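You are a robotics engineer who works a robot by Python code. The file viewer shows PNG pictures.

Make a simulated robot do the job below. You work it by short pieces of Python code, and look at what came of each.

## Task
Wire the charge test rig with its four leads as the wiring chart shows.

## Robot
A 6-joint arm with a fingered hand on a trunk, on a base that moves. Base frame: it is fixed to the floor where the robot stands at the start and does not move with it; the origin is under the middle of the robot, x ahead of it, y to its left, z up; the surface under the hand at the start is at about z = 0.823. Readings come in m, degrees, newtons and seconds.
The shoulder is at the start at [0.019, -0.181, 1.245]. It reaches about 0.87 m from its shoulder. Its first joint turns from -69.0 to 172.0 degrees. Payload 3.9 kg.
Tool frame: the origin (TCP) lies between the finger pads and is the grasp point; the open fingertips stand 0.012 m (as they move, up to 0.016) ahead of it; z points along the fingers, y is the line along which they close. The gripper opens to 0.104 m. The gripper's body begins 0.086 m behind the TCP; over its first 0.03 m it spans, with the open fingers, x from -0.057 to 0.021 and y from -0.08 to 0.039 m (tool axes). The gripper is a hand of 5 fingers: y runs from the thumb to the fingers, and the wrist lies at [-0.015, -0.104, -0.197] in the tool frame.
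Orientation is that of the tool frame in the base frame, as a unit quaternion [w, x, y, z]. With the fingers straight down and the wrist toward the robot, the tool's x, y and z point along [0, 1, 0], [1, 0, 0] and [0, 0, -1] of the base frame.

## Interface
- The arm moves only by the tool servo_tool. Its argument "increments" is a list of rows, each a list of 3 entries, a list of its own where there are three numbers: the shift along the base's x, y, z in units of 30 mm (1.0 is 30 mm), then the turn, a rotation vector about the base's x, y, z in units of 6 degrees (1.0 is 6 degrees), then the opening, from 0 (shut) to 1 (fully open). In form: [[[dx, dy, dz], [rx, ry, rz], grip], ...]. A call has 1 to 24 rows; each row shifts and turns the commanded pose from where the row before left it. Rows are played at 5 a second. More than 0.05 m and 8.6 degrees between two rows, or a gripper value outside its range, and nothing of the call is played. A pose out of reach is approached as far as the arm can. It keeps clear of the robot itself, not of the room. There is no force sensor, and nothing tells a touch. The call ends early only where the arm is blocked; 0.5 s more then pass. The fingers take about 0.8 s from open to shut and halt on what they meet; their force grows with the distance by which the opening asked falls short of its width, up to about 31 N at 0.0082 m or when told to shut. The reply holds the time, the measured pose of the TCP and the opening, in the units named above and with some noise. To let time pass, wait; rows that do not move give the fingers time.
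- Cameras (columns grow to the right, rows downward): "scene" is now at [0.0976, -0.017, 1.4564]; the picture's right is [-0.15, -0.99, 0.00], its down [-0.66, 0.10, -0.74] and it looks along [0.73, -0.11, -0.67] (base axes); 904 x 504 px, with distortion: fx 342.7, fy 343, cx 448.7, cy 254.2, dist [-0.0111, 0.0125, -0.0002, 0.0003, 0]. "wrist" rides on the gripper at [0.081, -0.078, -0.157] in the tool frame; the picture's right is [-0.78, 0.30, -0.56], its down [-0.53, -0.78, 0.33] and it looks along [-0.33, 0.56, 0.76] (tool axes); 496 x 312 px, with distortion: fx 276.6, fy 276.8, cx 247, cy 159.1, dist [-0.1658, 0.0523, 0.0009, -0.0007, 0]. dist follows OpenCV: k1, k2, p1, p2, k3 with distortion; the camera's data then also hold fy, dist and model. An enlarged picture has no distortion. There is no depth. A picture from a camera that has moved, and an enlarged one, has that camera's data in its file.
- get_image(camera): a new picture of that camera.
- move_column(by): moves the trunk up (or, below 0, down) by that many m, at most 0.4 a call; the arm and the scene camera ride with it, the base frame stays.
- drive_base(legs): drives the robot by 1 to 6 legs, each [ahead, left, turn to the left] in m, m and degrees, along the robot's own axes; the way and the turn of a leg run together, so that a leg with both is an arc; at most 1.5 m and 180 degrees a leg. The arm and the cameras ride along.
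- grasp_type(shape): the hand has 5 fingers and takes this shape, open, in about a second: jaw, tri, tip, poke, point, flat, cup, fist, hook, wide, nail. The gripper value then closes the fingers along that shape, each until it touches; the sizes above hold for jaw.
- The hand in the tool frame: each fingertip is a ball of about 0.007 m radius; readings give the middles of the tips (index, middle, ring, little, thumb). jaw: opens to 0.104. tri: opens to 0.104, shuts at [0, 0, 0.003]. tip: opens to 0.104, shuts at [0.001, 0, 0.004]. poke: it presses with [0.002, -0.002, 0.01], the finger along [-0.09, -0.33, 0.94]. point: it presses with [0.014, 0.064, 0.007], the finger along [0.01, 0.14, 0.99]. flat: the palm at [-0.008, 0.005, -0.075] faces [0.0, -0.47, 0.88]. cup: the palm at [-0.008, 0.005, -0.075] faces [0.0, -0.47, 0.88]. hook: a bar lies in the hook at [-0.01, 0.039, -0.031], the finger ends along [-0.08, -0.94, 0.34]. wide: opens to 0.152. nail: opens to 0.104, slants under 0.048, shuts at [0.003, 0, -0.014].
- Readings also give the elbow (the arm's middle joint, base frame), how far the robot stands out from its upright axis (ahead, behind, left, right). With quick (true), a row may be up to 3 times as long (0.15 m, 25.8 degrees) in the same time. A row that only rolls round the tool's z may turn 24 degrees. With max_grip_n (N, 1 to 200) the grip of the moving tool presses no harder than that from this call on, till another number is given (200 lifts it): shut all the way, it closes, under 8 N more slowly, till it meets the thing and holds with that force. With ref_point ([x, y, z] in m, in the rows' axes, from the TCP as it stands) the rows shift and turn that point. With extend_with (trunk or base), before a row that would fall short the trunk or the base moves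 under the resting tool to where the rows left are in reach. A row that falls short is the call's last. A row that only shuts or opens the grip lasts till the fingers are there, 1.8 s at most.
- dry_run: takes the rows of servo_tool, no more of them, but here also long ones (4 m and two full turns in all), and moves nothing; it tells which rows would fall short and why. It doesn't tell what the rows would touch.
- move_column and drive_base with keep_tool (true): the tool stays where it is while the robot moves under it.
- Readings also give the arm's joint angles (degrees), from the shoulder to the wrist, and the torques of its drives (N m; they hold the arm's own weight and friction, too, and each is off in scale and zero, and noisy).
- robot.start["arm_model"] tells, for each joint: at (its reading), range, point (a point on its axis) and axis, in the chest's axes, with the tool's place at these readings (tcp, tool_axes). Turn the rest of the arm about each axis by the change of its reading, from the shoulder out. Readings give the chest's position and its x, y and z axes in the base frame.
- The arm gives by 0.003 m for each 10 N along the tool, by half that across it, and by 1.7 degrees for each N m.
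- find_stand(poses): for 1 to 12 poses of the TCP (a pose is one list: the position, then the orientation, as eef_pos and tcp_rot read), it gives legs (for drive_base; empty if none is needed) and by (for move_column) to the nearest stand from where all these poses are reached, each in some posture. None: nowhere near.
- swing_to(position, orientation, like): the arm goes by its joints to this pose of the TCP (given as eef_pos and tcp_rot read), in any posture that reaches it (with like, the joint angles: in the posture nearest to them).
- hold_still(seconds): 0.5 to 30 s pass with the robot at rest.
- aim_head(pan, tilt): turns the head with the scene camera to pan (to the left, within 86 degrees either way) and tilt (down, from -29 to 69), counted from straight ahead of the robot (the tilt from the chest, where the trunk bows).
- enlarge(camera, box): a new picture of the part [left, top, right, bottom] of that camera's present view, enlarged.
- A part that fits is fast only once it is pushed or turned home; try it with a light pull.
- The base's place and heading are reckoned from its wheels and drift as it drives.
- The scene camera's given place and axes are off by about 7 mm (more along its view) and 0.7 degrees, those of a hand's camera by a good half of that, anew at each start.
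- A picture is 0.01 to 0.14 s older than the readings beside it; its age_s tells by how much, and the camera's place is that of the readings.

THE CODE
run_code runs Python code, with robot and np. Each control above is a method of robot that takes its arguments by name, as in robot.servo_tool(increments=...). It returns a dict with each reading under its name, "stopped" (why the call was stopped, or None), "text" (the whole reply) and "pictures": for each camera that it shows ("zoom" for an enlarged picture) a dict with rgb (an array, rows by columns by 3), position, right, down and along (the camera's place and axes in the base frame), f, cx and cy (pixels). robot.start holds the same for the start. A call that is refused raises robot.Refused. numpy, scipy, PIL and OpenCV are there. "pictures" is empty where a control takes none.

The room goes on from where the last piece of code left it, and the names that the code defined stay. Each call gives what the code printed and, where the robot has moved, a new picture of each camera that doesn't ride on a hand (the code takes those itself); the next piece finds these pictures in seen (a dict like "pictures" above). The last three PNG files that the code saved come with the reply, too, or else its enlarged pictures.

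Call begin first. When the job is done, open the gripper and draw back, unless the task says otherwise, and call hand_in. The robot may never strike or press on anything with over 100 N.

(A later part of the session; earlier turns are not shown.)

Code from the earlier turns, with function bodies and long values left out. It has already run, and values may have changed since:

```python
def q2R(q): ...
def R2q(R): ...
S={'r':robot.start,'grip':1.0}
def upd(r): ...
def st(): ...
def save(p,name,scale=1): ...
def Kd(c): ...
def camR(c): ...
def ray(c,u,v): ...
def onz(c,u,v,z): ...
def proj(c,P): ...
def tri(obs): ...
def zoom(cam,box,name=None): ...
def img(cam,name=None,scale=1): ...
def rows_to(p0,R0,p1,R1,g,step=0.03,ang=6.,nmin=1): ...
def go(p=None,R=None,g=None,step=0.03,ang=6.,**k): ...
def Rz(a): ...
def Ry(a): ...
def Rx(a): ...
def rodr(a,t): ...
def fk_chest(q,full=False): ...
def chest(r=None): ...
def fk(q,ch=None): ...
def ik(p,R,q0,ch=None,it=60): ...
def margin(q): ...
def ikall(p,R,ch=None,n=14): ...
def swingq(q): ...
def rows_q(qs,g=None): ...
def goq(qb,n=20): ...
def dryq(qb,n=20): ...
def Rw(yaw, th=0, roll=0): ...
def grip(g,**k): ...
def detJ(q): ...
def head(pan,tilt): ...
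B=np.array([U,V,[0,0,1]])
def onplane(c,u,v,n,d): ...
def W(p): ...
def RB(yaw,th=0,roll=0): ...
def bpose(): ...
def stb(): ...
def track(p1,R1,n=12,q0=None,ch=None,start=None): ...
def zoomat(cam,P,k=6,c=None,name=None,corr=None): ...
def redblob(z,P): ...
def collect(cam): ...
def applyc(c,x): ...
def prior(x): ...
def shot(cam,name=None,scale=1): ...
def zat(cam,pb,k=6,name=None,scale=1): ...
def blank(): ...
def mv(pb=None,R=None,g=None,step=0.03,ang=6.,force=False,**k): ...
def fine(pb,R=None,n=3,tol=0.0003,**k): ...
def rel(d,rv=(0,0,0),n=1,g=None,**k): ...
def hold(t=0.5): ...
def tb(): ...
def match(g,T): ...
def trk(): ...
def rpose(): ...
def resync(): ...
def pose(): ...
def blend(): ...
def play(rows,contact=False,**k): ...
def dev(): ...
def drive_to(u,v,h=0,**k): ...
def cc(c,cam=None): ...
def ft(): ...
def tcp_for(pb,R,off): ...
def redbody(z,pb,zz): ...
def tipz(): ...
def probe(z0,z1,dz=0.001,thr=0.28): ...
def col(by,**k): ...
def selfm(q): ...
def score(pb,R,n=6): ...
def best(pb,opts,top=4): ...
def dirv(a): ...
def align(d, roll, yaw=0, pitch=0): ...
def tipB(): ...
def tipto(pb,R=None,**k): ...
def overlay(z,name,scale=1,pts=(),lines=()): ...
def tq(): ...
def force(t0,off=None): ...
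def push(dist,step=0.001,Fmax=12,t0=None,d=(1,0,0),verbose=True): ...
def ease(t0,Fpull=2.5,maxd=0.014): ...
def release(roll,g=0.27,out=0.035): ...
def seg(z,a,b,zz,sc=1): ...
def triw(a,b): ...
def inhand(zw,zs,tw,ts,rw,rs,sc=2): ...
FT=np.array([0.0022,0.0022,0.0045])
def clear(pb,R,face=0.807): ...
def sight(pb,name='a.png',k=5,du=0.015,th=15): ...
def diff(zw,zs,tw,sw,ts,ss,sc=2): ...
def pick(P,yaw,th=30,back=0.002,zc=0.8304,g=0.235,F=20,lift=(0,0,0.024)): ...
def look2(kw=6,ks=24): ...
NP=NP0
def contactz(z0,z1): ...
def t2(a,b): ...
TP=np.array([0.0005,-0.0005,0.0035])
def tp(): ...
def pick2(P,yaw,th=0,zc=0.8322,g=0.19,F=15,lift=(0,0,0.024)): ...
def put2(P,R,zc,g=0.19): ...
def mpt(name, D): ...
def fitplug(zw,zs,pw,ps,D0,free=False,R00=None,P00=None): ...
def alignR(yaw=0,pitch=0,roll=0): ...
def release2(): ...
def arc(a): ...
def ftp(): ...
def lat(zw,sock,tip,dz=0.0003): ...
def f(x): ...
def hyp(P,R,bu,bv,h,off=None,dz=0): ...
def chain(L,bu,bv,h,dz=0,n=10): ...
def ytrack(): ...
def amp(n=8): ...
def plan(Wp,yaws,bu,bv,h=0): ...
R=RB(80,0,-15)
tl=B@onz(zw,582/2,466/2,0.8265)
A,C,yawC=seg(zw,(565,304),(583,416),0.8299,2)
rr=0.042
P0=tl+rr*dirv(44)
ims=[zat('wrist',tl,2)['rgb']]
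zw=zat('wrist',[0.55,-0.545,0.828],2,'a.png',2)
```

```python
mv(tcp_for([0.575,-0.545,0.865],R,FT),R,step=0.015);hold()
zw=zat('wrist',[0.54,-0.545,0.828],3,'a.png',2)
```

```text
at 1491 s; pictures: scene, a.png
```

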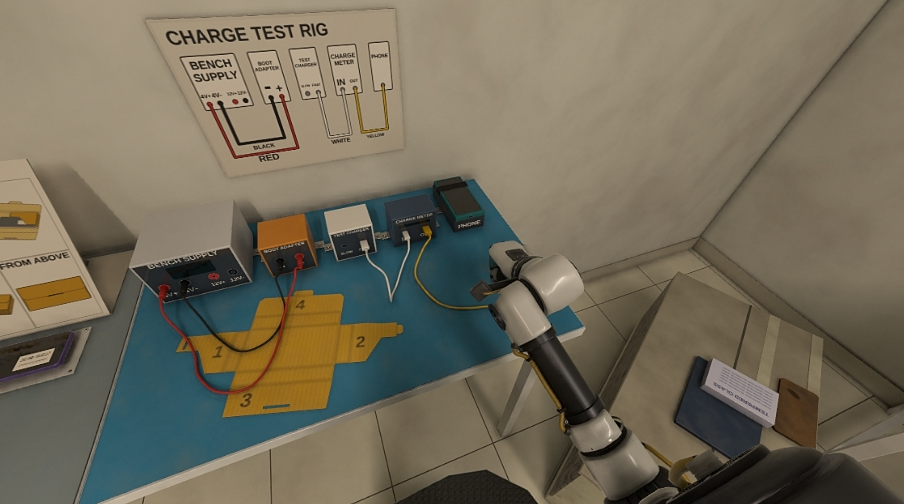

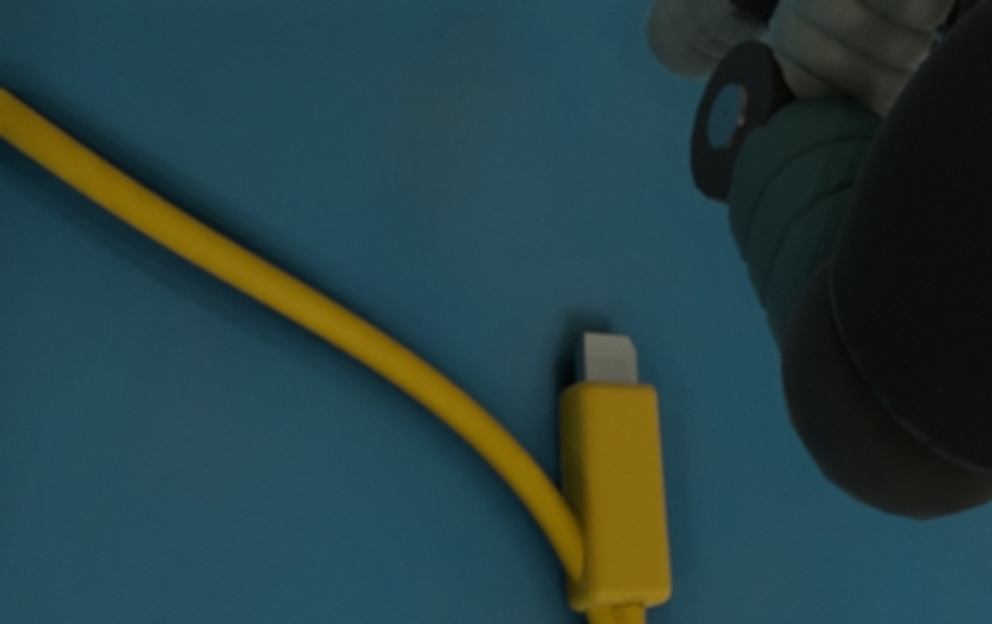

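```python
A,C,yawC=seg(zw,(618,383),(632,600),0.8299,2);print(A,C,yawC)
FTc=FT+np.array([0.0007,-0.001,-0.0015])
P0=A-0.006*dirv(yawC)
mv(tcp_for([P0[0],P0[1],0.846],R,FTc),R,step=0.008);hold()
a=zat('wrist',ftp(),4);t0=tq()
for z_ in (0.842,0.840,0.839,0.838,0.837,0.836,0.835):
    mv(tcp_for([P0[0],P0[1],z_],R,FTc),R,step=0.003,contact=True);F=force(t0,FT);print(z_,dev(),np.round(F,1))
    if F[2]<-2.5: break
b=zat('wrist',ftp(),4);save(np.hstack([a['rgb'],b['rgb']]),'a.png',1.6)
```

```text
[ 0.5406 -0.5607  0.8299] [ 0.5154 -0.5643  0.8299] 8.116049513467877
0.842 [ 0.  -1.1  1.3] [-0.7  0.3  0.9]
0.84 [ 1.1 -1.3  0.6] [-0.9  0.5  1.4]
0.839 [ 0.1  0.  -0.1] [-1.   0.2  1. ]
0.838 [-1.3 -0.3  0.6] [-0.5  1.1  0.8]
0.837 [-0.6 -0.6 -0.3] [-0.8  0.5  1.1]
0.836 [-0.4 -0.7  0.5] [-0.4  0.8 -1.7]
0.835 [-0.5 -0.8  1.8] [-1.   2.4 -3.1]
at 1497 s; pictures: scene, a.png
```

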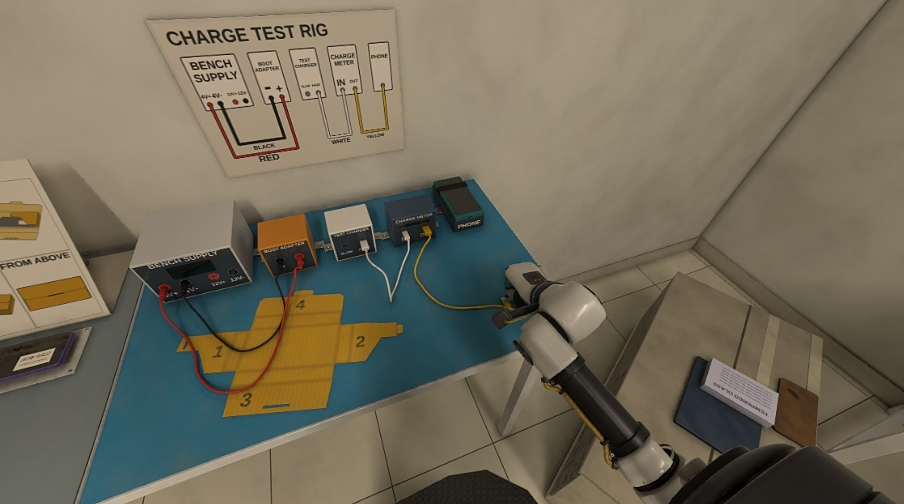

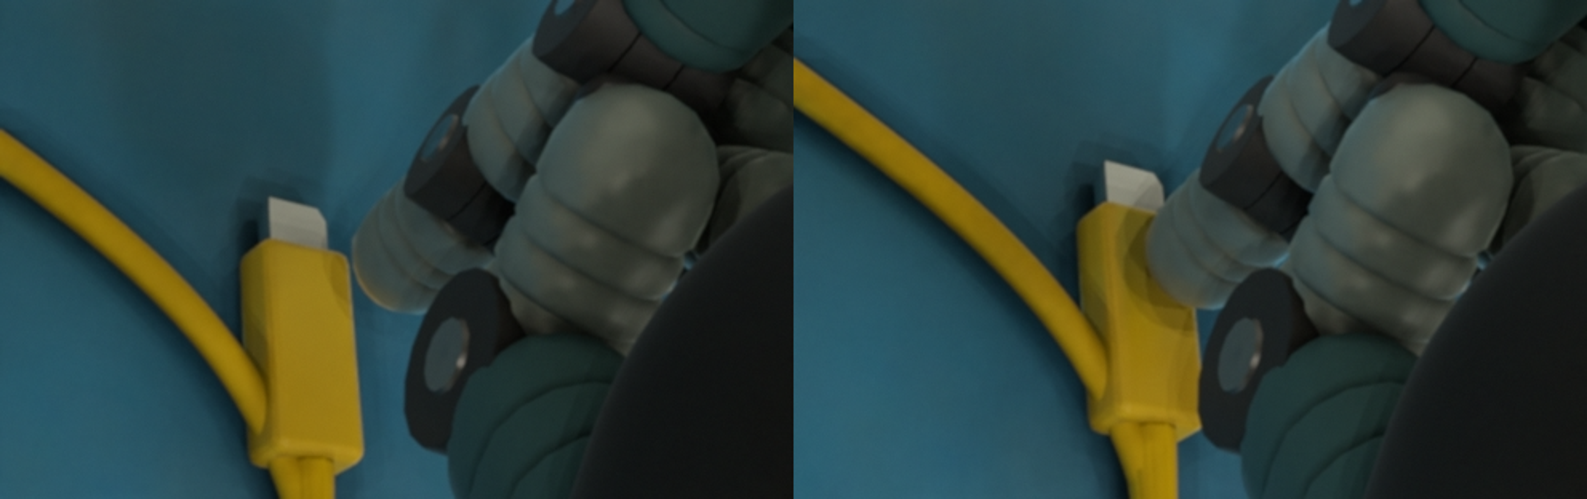

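```python
rel([0,0,0.004]);rel([0,0.003,0]);rel([0,0,-0.002],contact=True);rel([0,0,-0.0016],contact=True);print(np.round(force(t0,FT),1))
ims=[zat('wrist',ftp(),3)['rgb']]
for i in range(3):
    rel([0.01,0,0],n=3,contact=True);print(np.round(force(t0,FT),1),dev());ims.append(zat('wrist',ftp(),3)['rgb'])
save(np.vstack([np.hstack(ims[:2]),np.hstack(ims[2:])]),'a.png',1.5)
```

```text
[-3.   2.3 -1.5]
[0.1 0.4 0.6] [-1.  -1.4 -0.2]
[-1.9  1.5  1.5] [-0.7  0.   0.7]
[-1.3  0.9  1.4] [ 0.5  1.2 -0.1]
at 1502 s; pictures: scene, a.png
```

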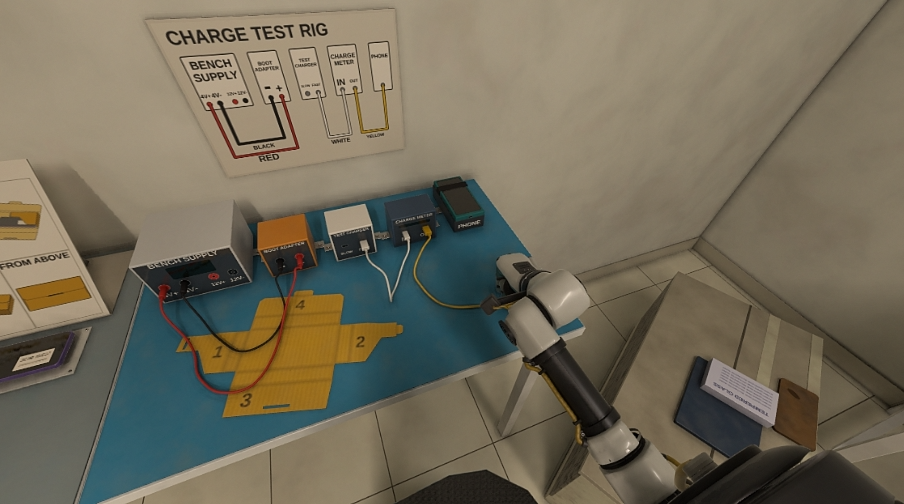

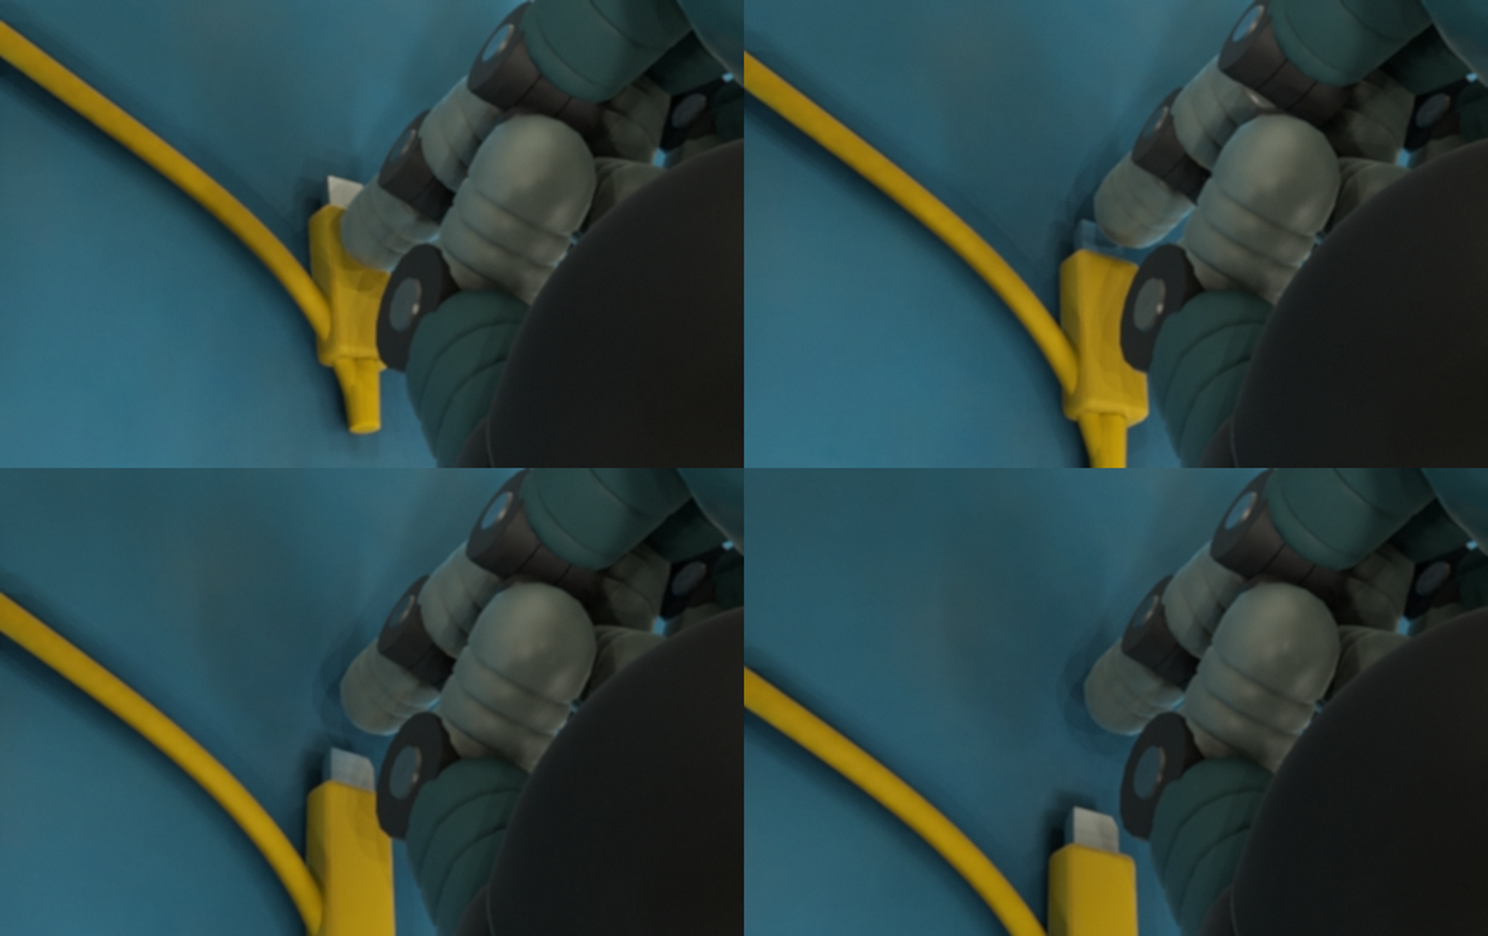

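```python
zw=zat('wrist',[0.535,-0.56,0.828],3)
tl=C-0.0095*dirv(yawC);tl[2]=0.8265
rr=0.0335
P0=tl+rr*dirv(yawC+27)
rel([0,0,0.012],n=2)
mv(tcp_for([P0[0],P0[1],0.846],R,FT),R,step=0.008)
mv(tcp_for([P0[0],P0[1],0.8325],R,FT),R,step=0.003,contact=True)
ims=[zat('wrist',ftp(),3)['rgb']]
for an in range(19,-30,-8):
    P=tl+rr*dirv(yawC+an);mv(tcp_for([P[0],P[1],0.8318],R,FT),R,step=0.003,contact=True)
    if an in (3,-13,-29): ims.append(zat('wrist',ftp(),3)['rgb'])
save(np.vstack([np.hstack(ims[:2]),np.hstack(ims[2:])]),'a.png',1.5)
```

```text
at 1512 s; pictures: scene, a.png
```

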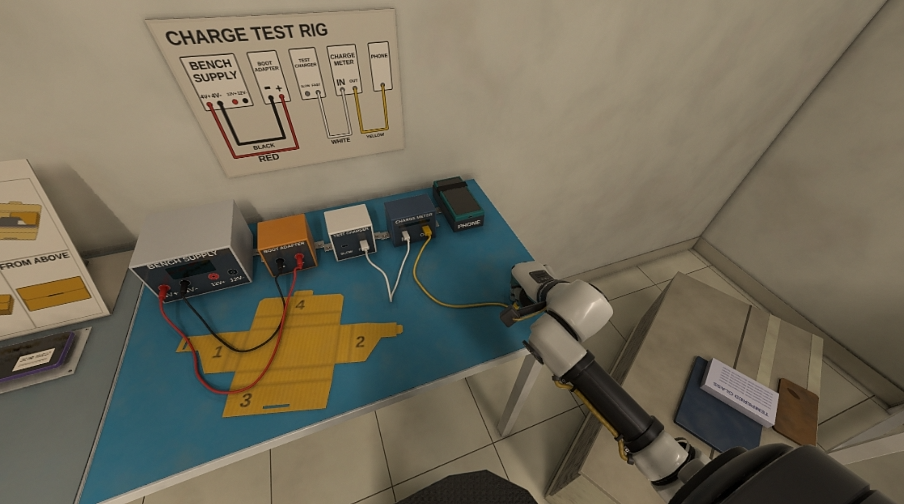

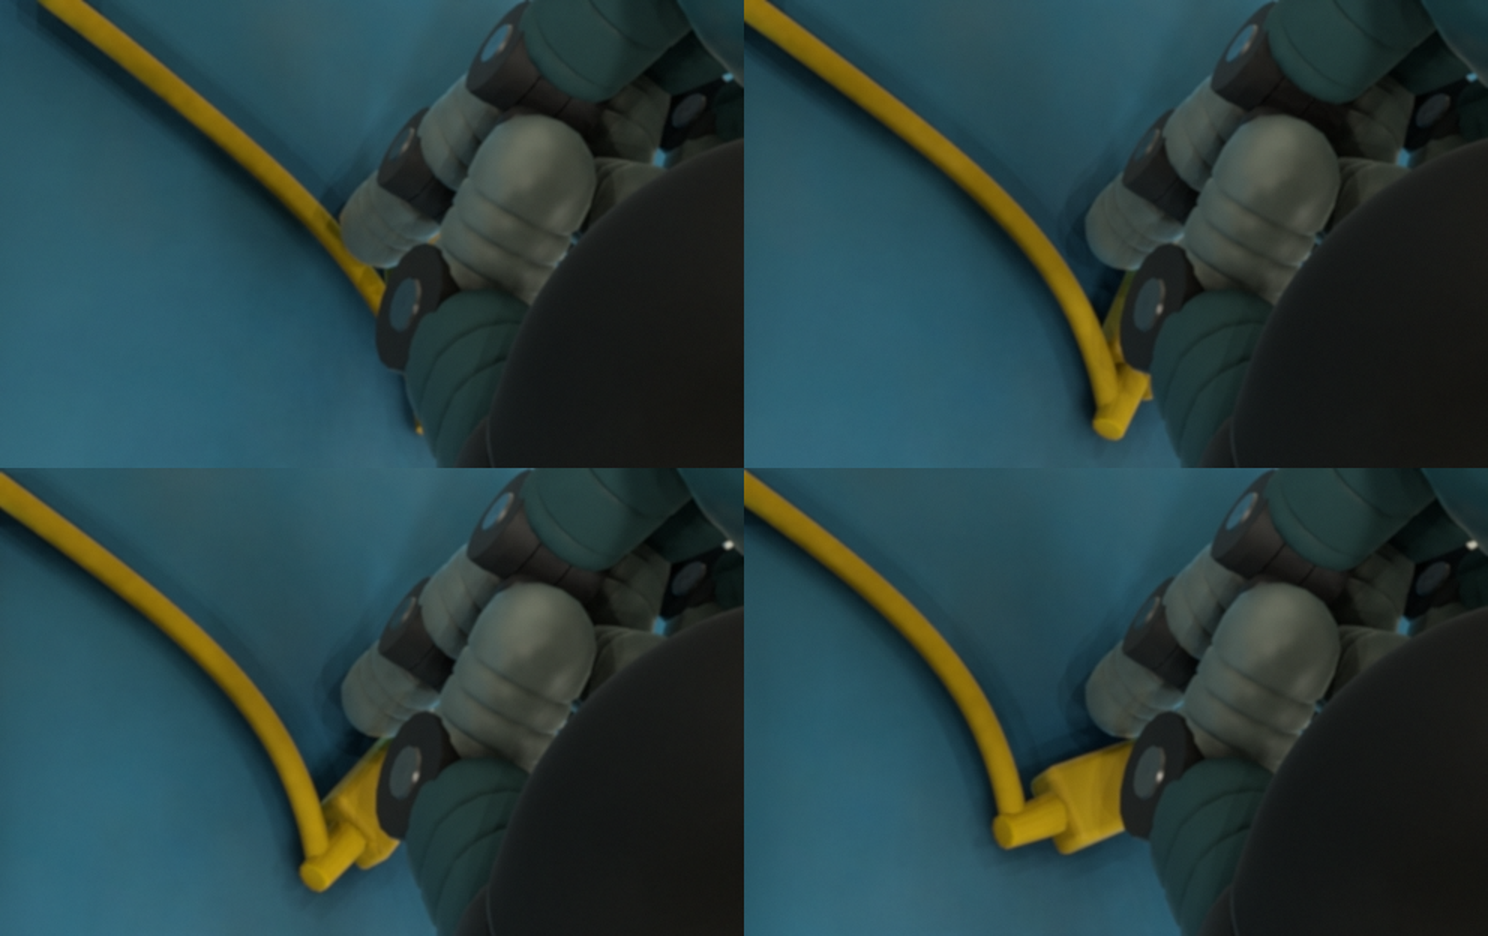

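```python
rel([0.002,0.002,0.005]);rel([0,0,0.045],n=4)
upd(robot.grasp_type(shape='nail'));S['grip']=1.0
grip(0.22,max_grip_n=200)
R=RB(118,0,0)
mv(tcp_for([0.535,-0.585,0.862],R,NP),R,step=0.015);hold();stb()
zw=zat('wrist',[0.52,-0.58,0.83],3,'a.png',2)
```

```text
t 1518.9 tcpB [ 0.5366 -0.5872  0.8472] w 0.0224 J [ -1.2  51.1 112.3  59.4 -63.8 -11.7] baseB [ 0.0979 -0.2179] -0.1 chestz 1.2275
at 1519 s; pictures: scene, a.png
```

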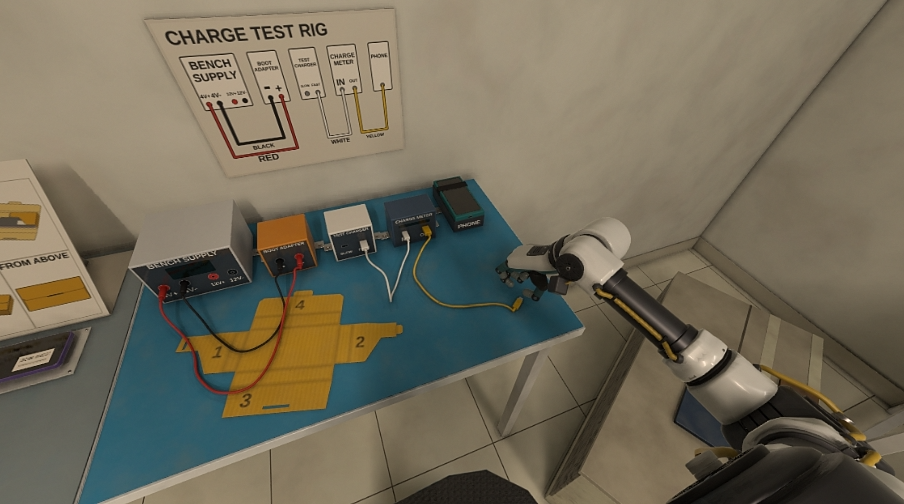

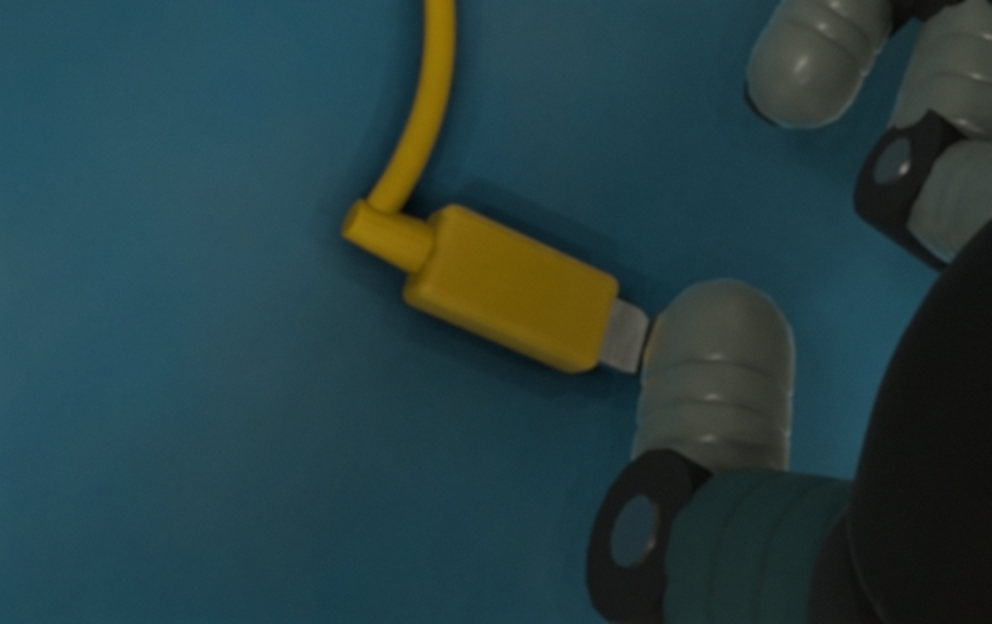

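```python
A,C,yawC=seg(zw,(608,320),(436,246),0.8299,2);print(A,C,yawC,np.linalg.norm(A-C))
Pc=(A+C)/2+0.001*dirv(yawC)
pick(Pc,yawC+180-1,th=0,back=0,zc=0.8298,g=0.22,F=12)
for bu,bv in [(0.098,-0.218),(0.135,-0.22),(0.135,-0.27)]:
    print(chain([((0.54,-0.58,0.835),(140,0,0)),((0.60,-0.58,0.835),(160,0,0)),((0.645,-0.58,0.815),(182,0,0))],bu,bv,0))
```

```text
[ 0.5297 -0.591   0.8299] [ 0.5155 -0.5697  0.8299] -56.322683062660325 0.025595994832968417
   [0.8339, -1.1, -0.2, -0.1, -0.05]
   [0.8329, -1.6, -0.4, -0.13, 0.02]
   [0.8319, -0.6, -0.5, -0.02, 0.04]
   [0.8309, -0.1, -0.7, -0.07, -0.15]
   [0.8299, -0.0, -0.7, 0.28, -0.44]
(0.0114, [0.0042, 0.0083, -0.0139], [0.0022, -0.0188, -0.0148])
(0.0044, [0.0056, 0.0077, -0.0128], [0.0024, -0.0143, -0.0151])
('[m33 e0 s54 v0.069] [m18 e0 s46 v0.086] [m11 e3 s45 v0.002]', array([  66.,   22.,   18.,   44.,  -98., -113.]))
('[m32 e0 s61 v0.062] [m21 e0 s49 v0.067] [m7 e0 s43 v0.056]', array([  45.,   26.,   55.,   57., -108.,  -97.]))
('[m28 e0 s51 v0.068] [m20 e0 s43 v0.075] [m6 e0 s38 v0.076]', array([  40.,   22.,   66.,   57., -109.,  -90.]))
at 1527 s; pictures: scene, a.png
```

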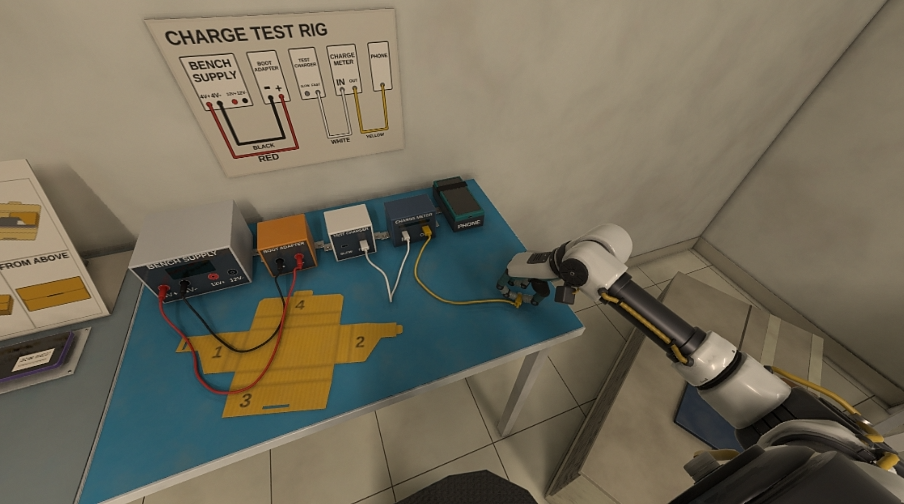

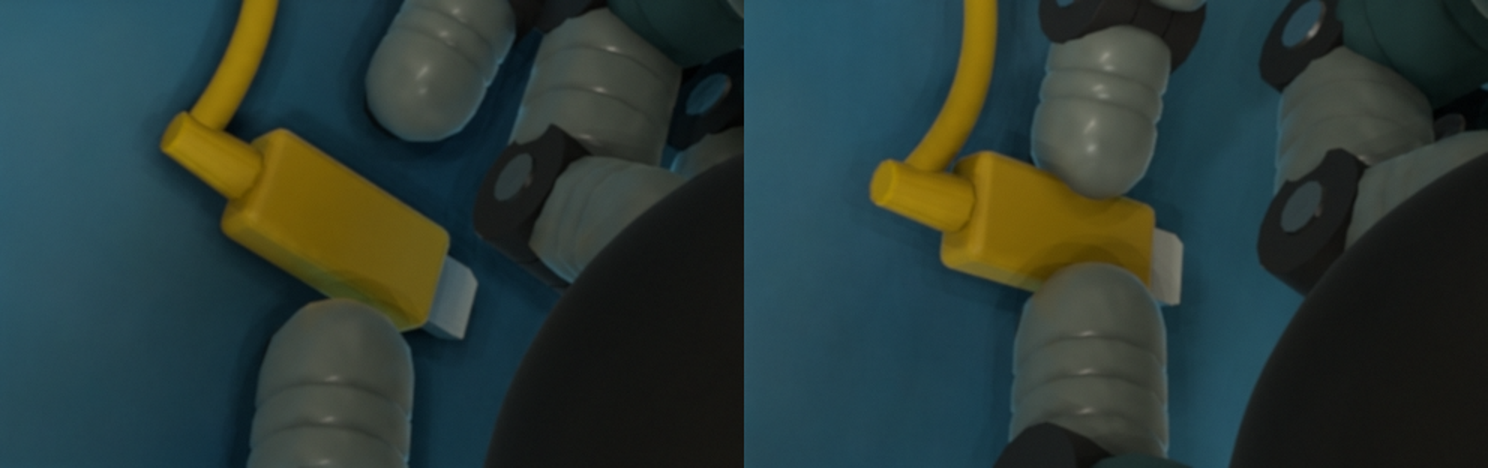

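```python
R=RB(125);mv(tcp_for([0.55,-0.56,0.85],R,NP),R,step=0.008,ang=3)
drive_to(0.135,-0.25,0)
for yy,P in [(135,(0.62,-0.585)),(155,(0.645,-0.585)),(172,(0.66,-0.58))]:
    R=RB(yy);mv(tcp_for([P[0],P[1],0.848],R,NP),R,step=0.008,ang=3)
hold();stb();print(ft())
zw=zat('wrist',tipz(),3,'a.png',2);zs=zat('scene',tipz(),10,'b.png')
```

```text
t 1531.1 tcpB [ 0.5517 -0.5617  0.8353] w 0.0036 J [  5.6  41.6 108.8  57.6 -72.7 -22.4] baseB [ 0.1393 -0.2477] -0.1 chestz 1.2277
t 1536.7 tcpB [ 0.6622 -0.5802  0.8334] w 0.0035 J [  40.6   25.1   66.9   58.7 -104.5  -81.2] baseB [ 0.1392 -0.2476] -0.1 chestz 1.2274
(0.0035, [0.004, 0.0082, -0.0125], [0.0029, -0.0155, -0.0139])
at 1537 s; pictures: scene, a.png, b.png
```

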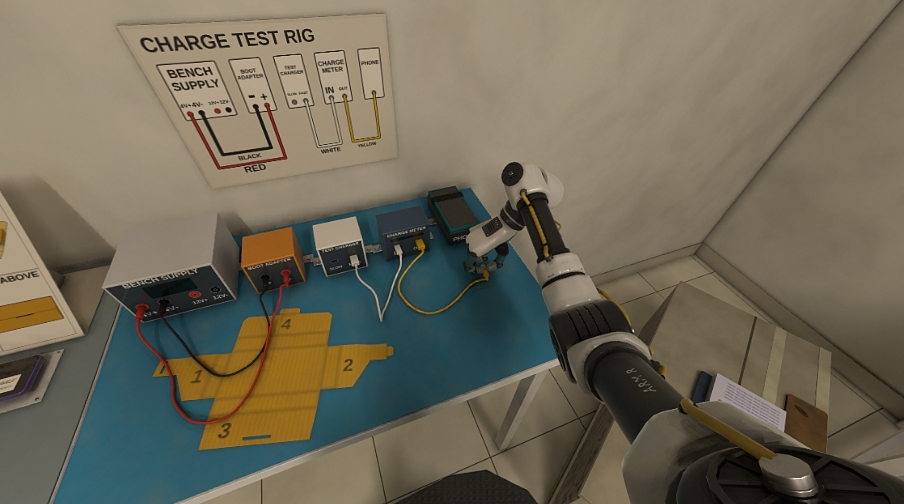

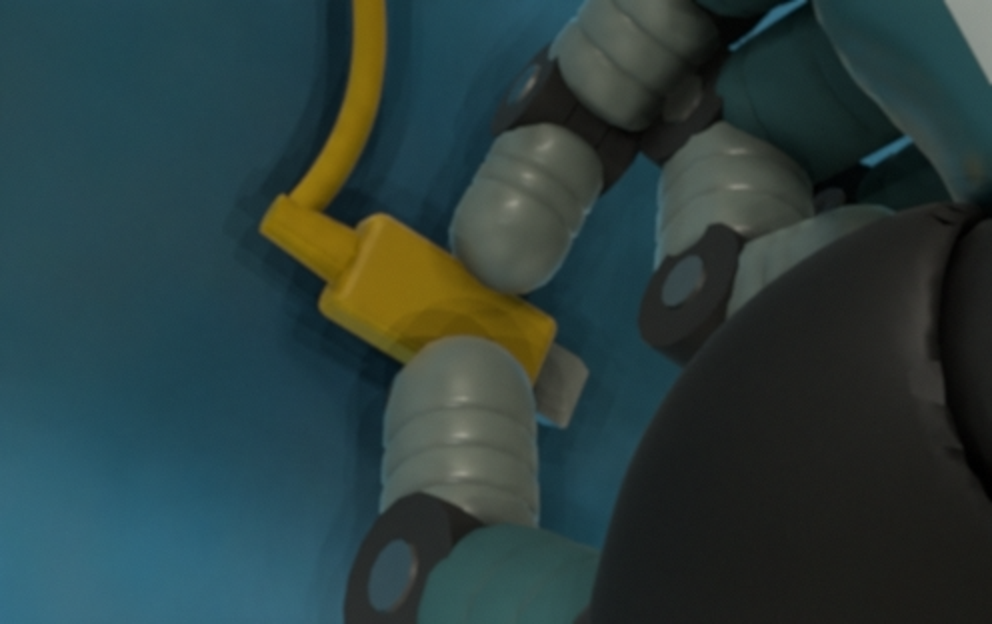

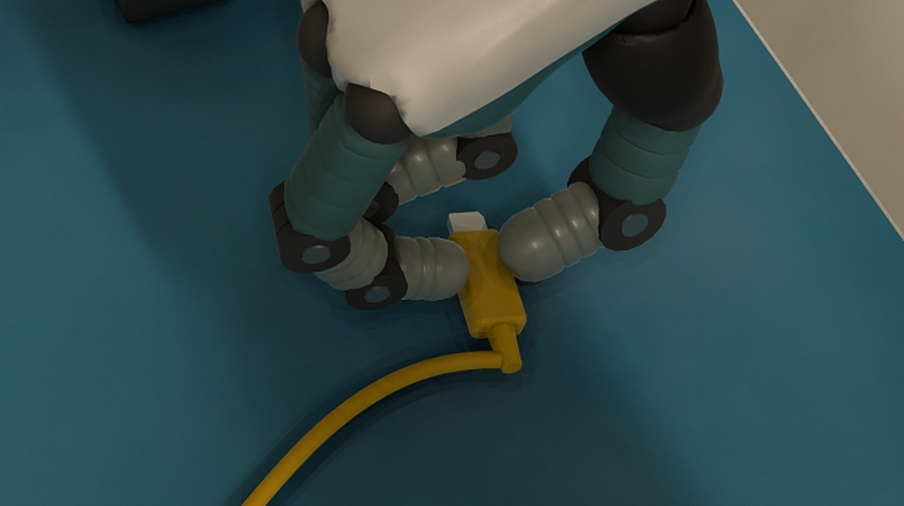

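```python
mv(tcp_for([0.66,-0.58,0.837],R,NP),R,step=0.004)
probe(0.8355,0.8302,thr=0.2)
a=zat('wrist',tipz(),3)
grip(0,max_grip_n=5)
for gg in (0.12,0.16,0.22): grip(gg)
b=zat('wrist',tipz(),3)
rel([0,0,0.04],n=5)
c=zat('wrist',[0.66,-0.58,0.83],3)
save(np.hstack([a['rgb'],b['rgb'],c['rgb']]),'a.png')
rel([-0.03,0,0.03],n=3)
zs=zat('scene',[0.66,-0.58,0.83],12,'b.png')
```

```text
[0.8344, 0.9, -0.1, -0.06, -0.2]
   [0.8334, 1.8, -1.0, 0.14, -0.03]
   [0.8324, 2.4, -0.6, -0.18, 0.31]
   [0.8314, 1.9, -0.6, 0.02, 0.37]
   [0.8304, 3.5, -1.2, 0.17, 0.32]
   [0.8294, 4.2, -1.1, 0.38, 0.26]
at 1547 s; pictures: scene, a.png, b.png
```

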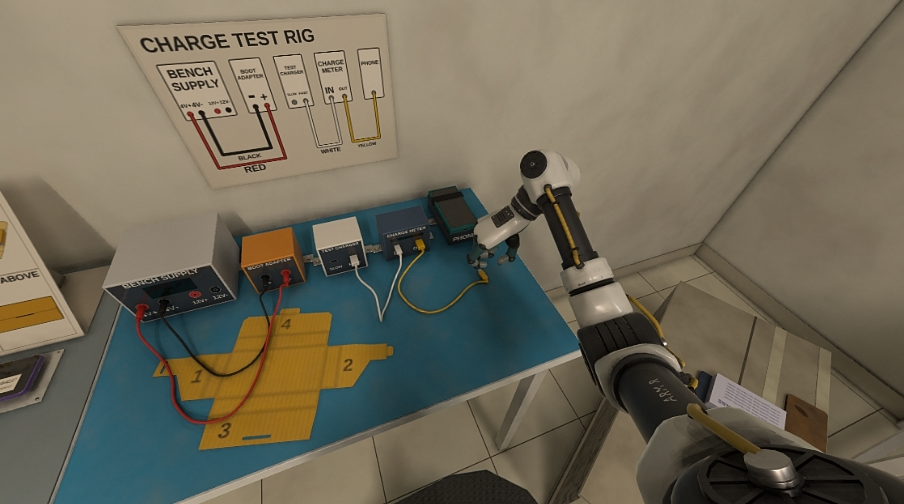

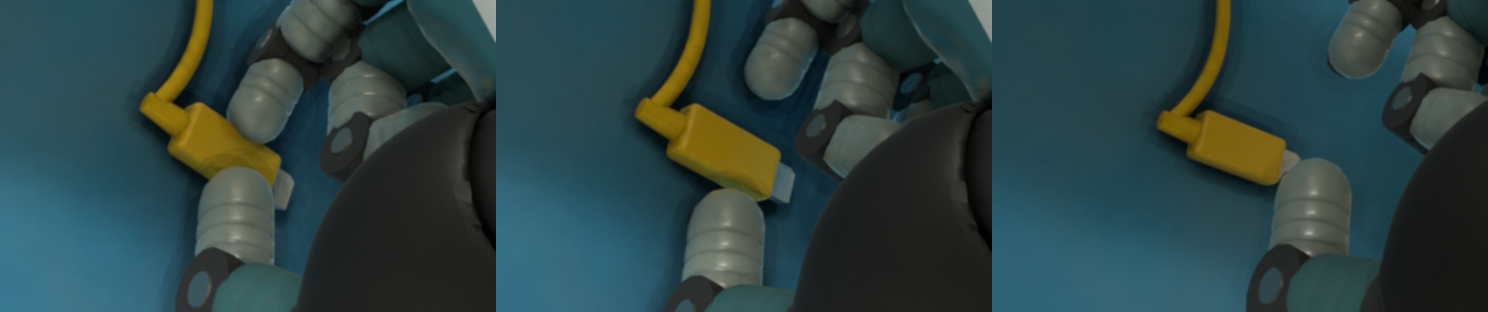

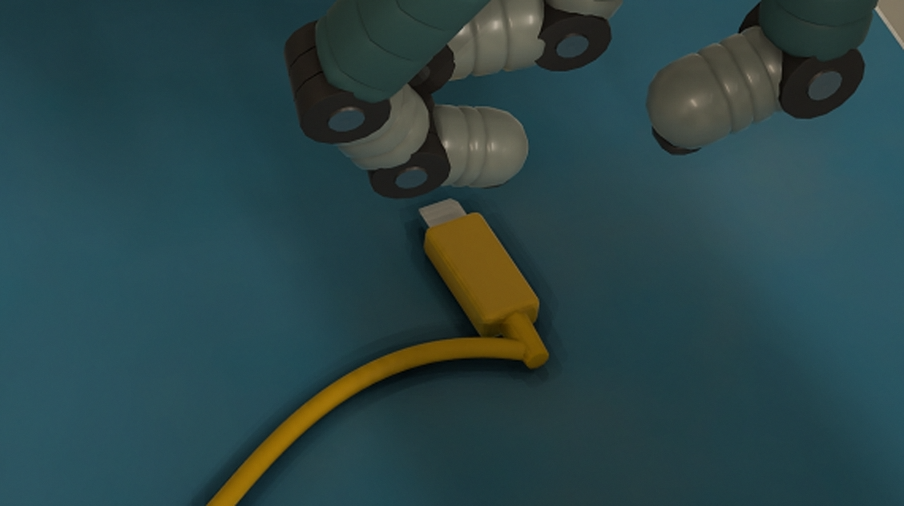

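```python
R=RB(130,0,0);mv(tcp_for([0.61,-0.60,0.92],R,NP),R,step=0.02)
R=RB(85,12,0);mv(tcp_for([0.62,-0.62,0.92],R,NP),R,step=0.02);hold()
zsI=zat('scene',[0.772,-0.59,0.869],20,'c.png')
R=RB(45,25,0);mv(tcp_for([0.64,-0.58,0.90],R,NP),R,step=0.02)
R=RB(3,33,0);mv(tcp_for([0.648,-0.555,0.865],R,NP),R,step=0.02);hold();stb()
zw=zat('wrist',[0.657,-0.577,0.828],4,'a.png',2)
zwI=zat('wrist',[0.772,-0.59,0.869],4,'b.png',2)
```

```text
t 1556.0 tcpB [ 0.6537 -0.5551  0.8513] w 0.0237 J [ 12.1  -4.4  99.3 -40.2 -76.4  95. ] baseB [ 0.1392 -0.2476] -0.1 chestz 1.2267
at 1556 s; pictures: scene, c.png, a.png, b.png
```

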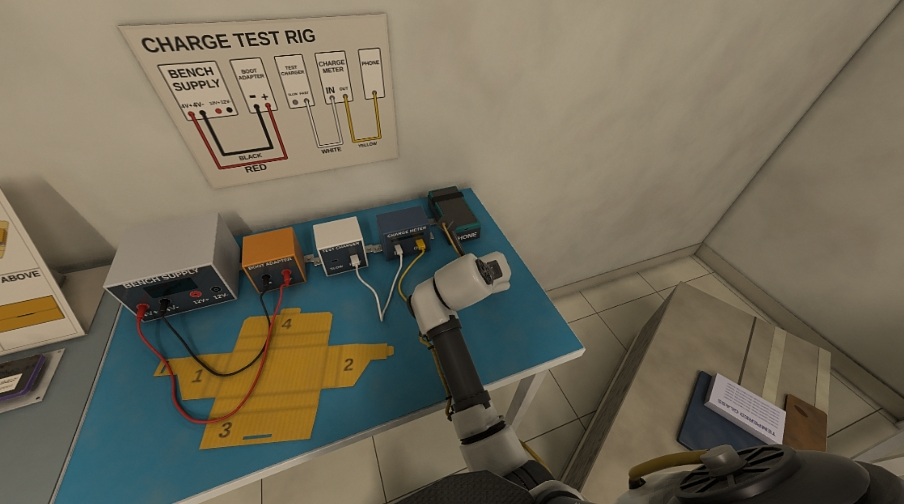

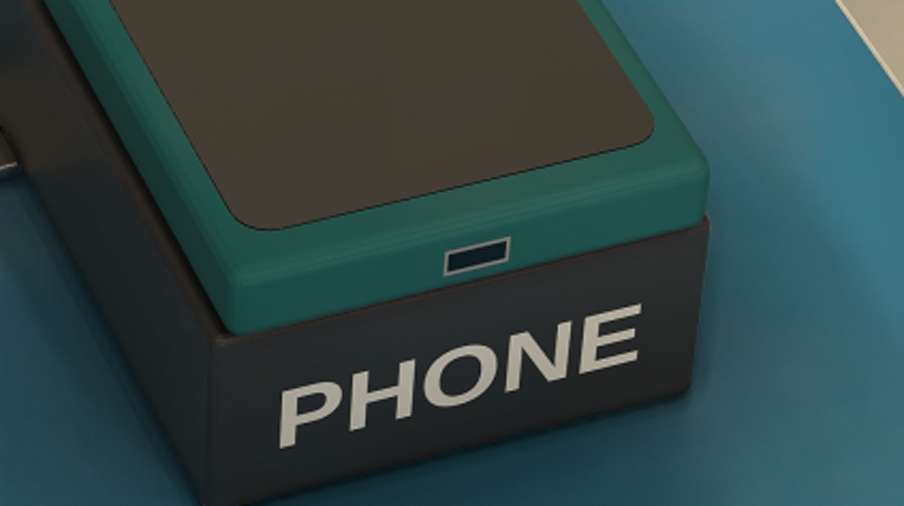

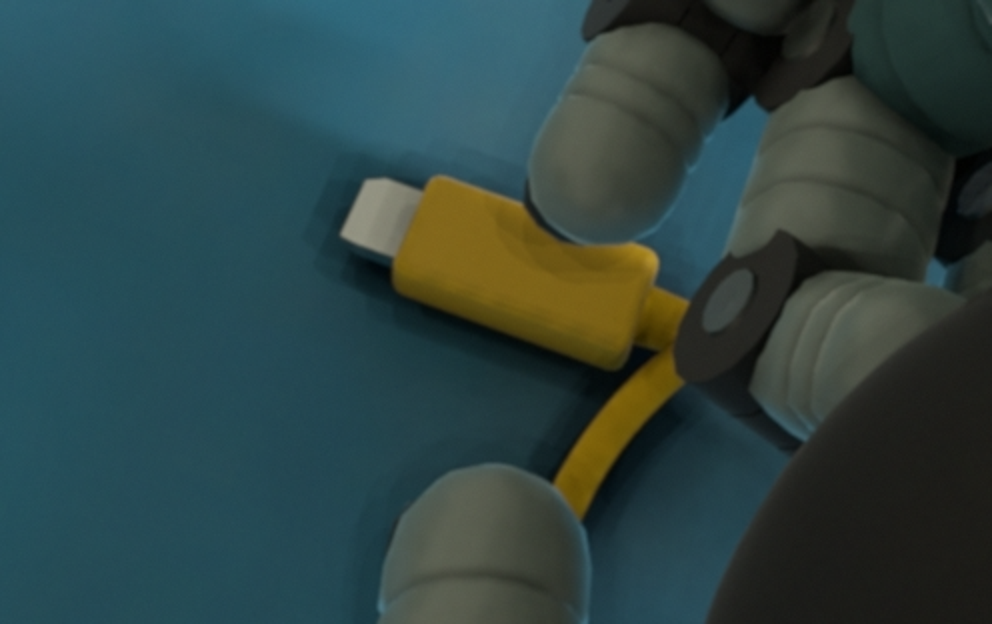

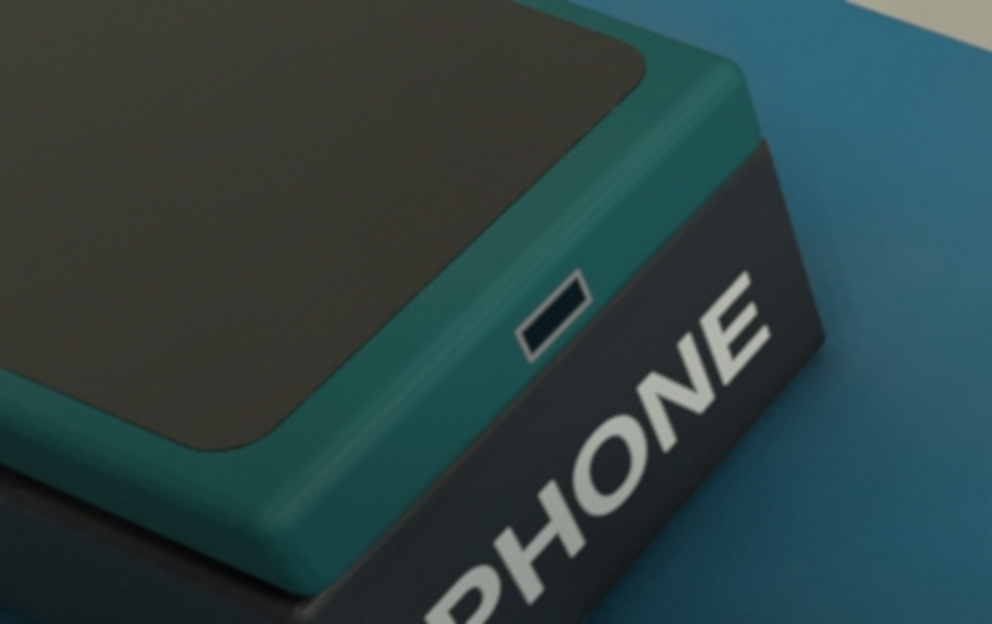

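```python
P,e_=triw((zwI,554/2,316/2),(zsI,477,256.5));SOCK=B@P;print(SOCK,e_)
print(seg(zwI,(630,95),(275,430),0.877,2)[2],seg(zwI,(760,143),(345,575),0.862,2)[2],seg(zsI,(630,146),(290,229),0.877)[2])
A,C,yawC=seg(zw,(413,222),(647,290),0.8299,2);print(A,C,yawC,np.linalg.norm(A-C))
print(seg(zw,(405,295),(612,370),0.8237,2)[2])
for uv in [(660,375),(610,430),(570,495)]:
    P=B@onz(zw,uv[0]/2,uv[1]/2,0.8253)-(A+C)/2;print(np.round([P@dirv(yawC)*1000,P@dirv(yawC+90)*1000],1))
```

```text
[ 0.7714 -0.5936  0.8679] [-0.0002  0.0002 -0.0003]
-93.61075866662696 -93.13990779195802 -92.28353934727936
[ 0.6679 -0.5822  0.8299] [ 0.6425 -0.5838  0.8299] 3.5151927870635418 0.025515616323207608
-0.2578838520259024
[-16.4   6.7]
[-12.9  14.1]
[-10.8  22.1]
at 1556 s; pictures: none, as the robot has not moved
```

```python
Pc=(A+C)/2+0.0003*dirv(yawC+90)
pick(Pc,-0.5,th=32,back=-0.0003,zc=0.8295,g=0.21,F=18)
```

```text
[0.8335, 0.7, 0.1, 0.01, -0.02]
   [0.8325, -0.2, 0.2, 0.18, -0.03]
   [0.8315, 0.3, 0.5, 0.03, -0.1]
   [0.8305, -0.1, 0.2, 0.14, -0.09]
   [0.8295, 0.7, -0.3, 0.3, -0.34]
(0.0094, [0.0042, 0.0104, -0.0134], [0.0028, -0.0139, -0.0159])
(0.0065, [0.0026, 0.0104, -0.0131], [0.002, -0.0136, -0.014])
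at 1565 s; pictures: scene, a.png
```

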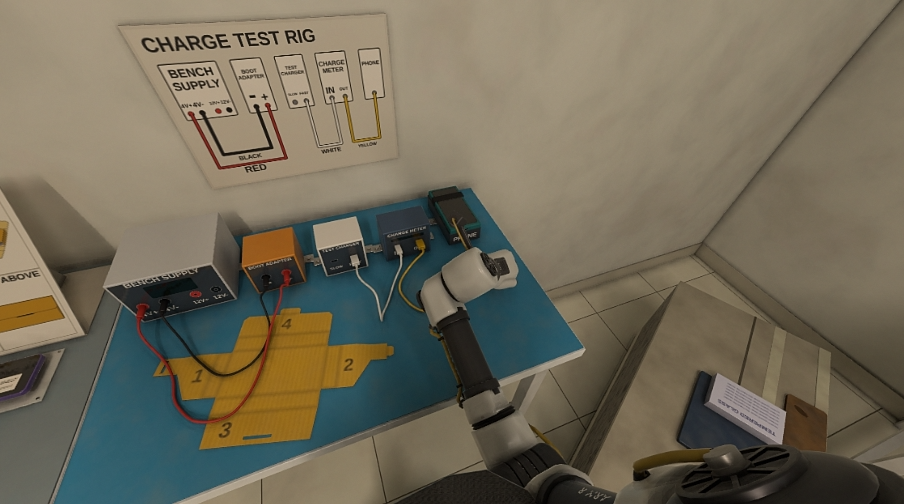

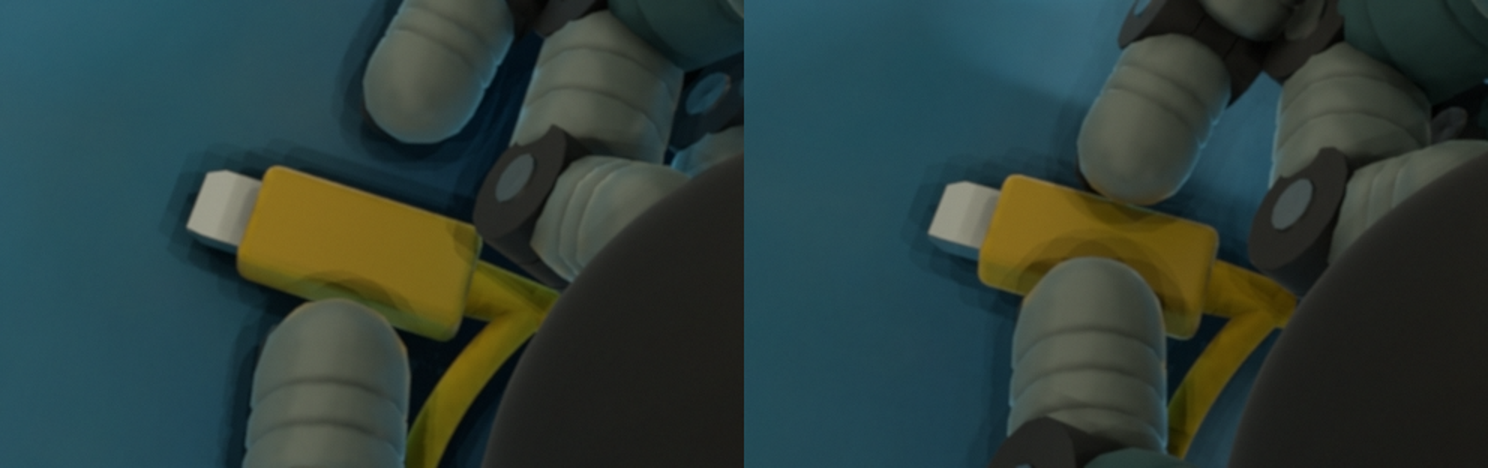

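```python
TIP=np.array([0.0154,-0.002,0.002])
tipto([0.70,-0.59,0.868],step=0.01)
T=SOCK-[0.034,0,0]
tipto(T,RB(20,32,0),ang=4,step=0.01)
R=RB(50,32,0);print(clear(tcp_for(T,R,TIP),R,0.77))
tipto(T,R,ang=4);hold();stb();print(ft())
mid=(T+SOCK)/2
zw=zat('wrist',mid-[0.008,0.004,0],3.5,'a.png',2);zs=zat('scene',mid-[0.004,0.004,0],20,'b.png')
```

```text
(0.0437, 0.0067)
t 1570.0 tcpB [ 0.7298 -0.6056  0.8616] w 0.0065 J [ 20.3  22.4  91.8  18.2 -62.4  51.7] baseB [ 0.1392 -0.2476] -0.1 chestz 1.2279
(0.0065, [0.0034, 0.0083, -0.0131], [0.0032, -0.0139, -0.0153])
at 1570 s; pictures: scene, a.png, b.png
```

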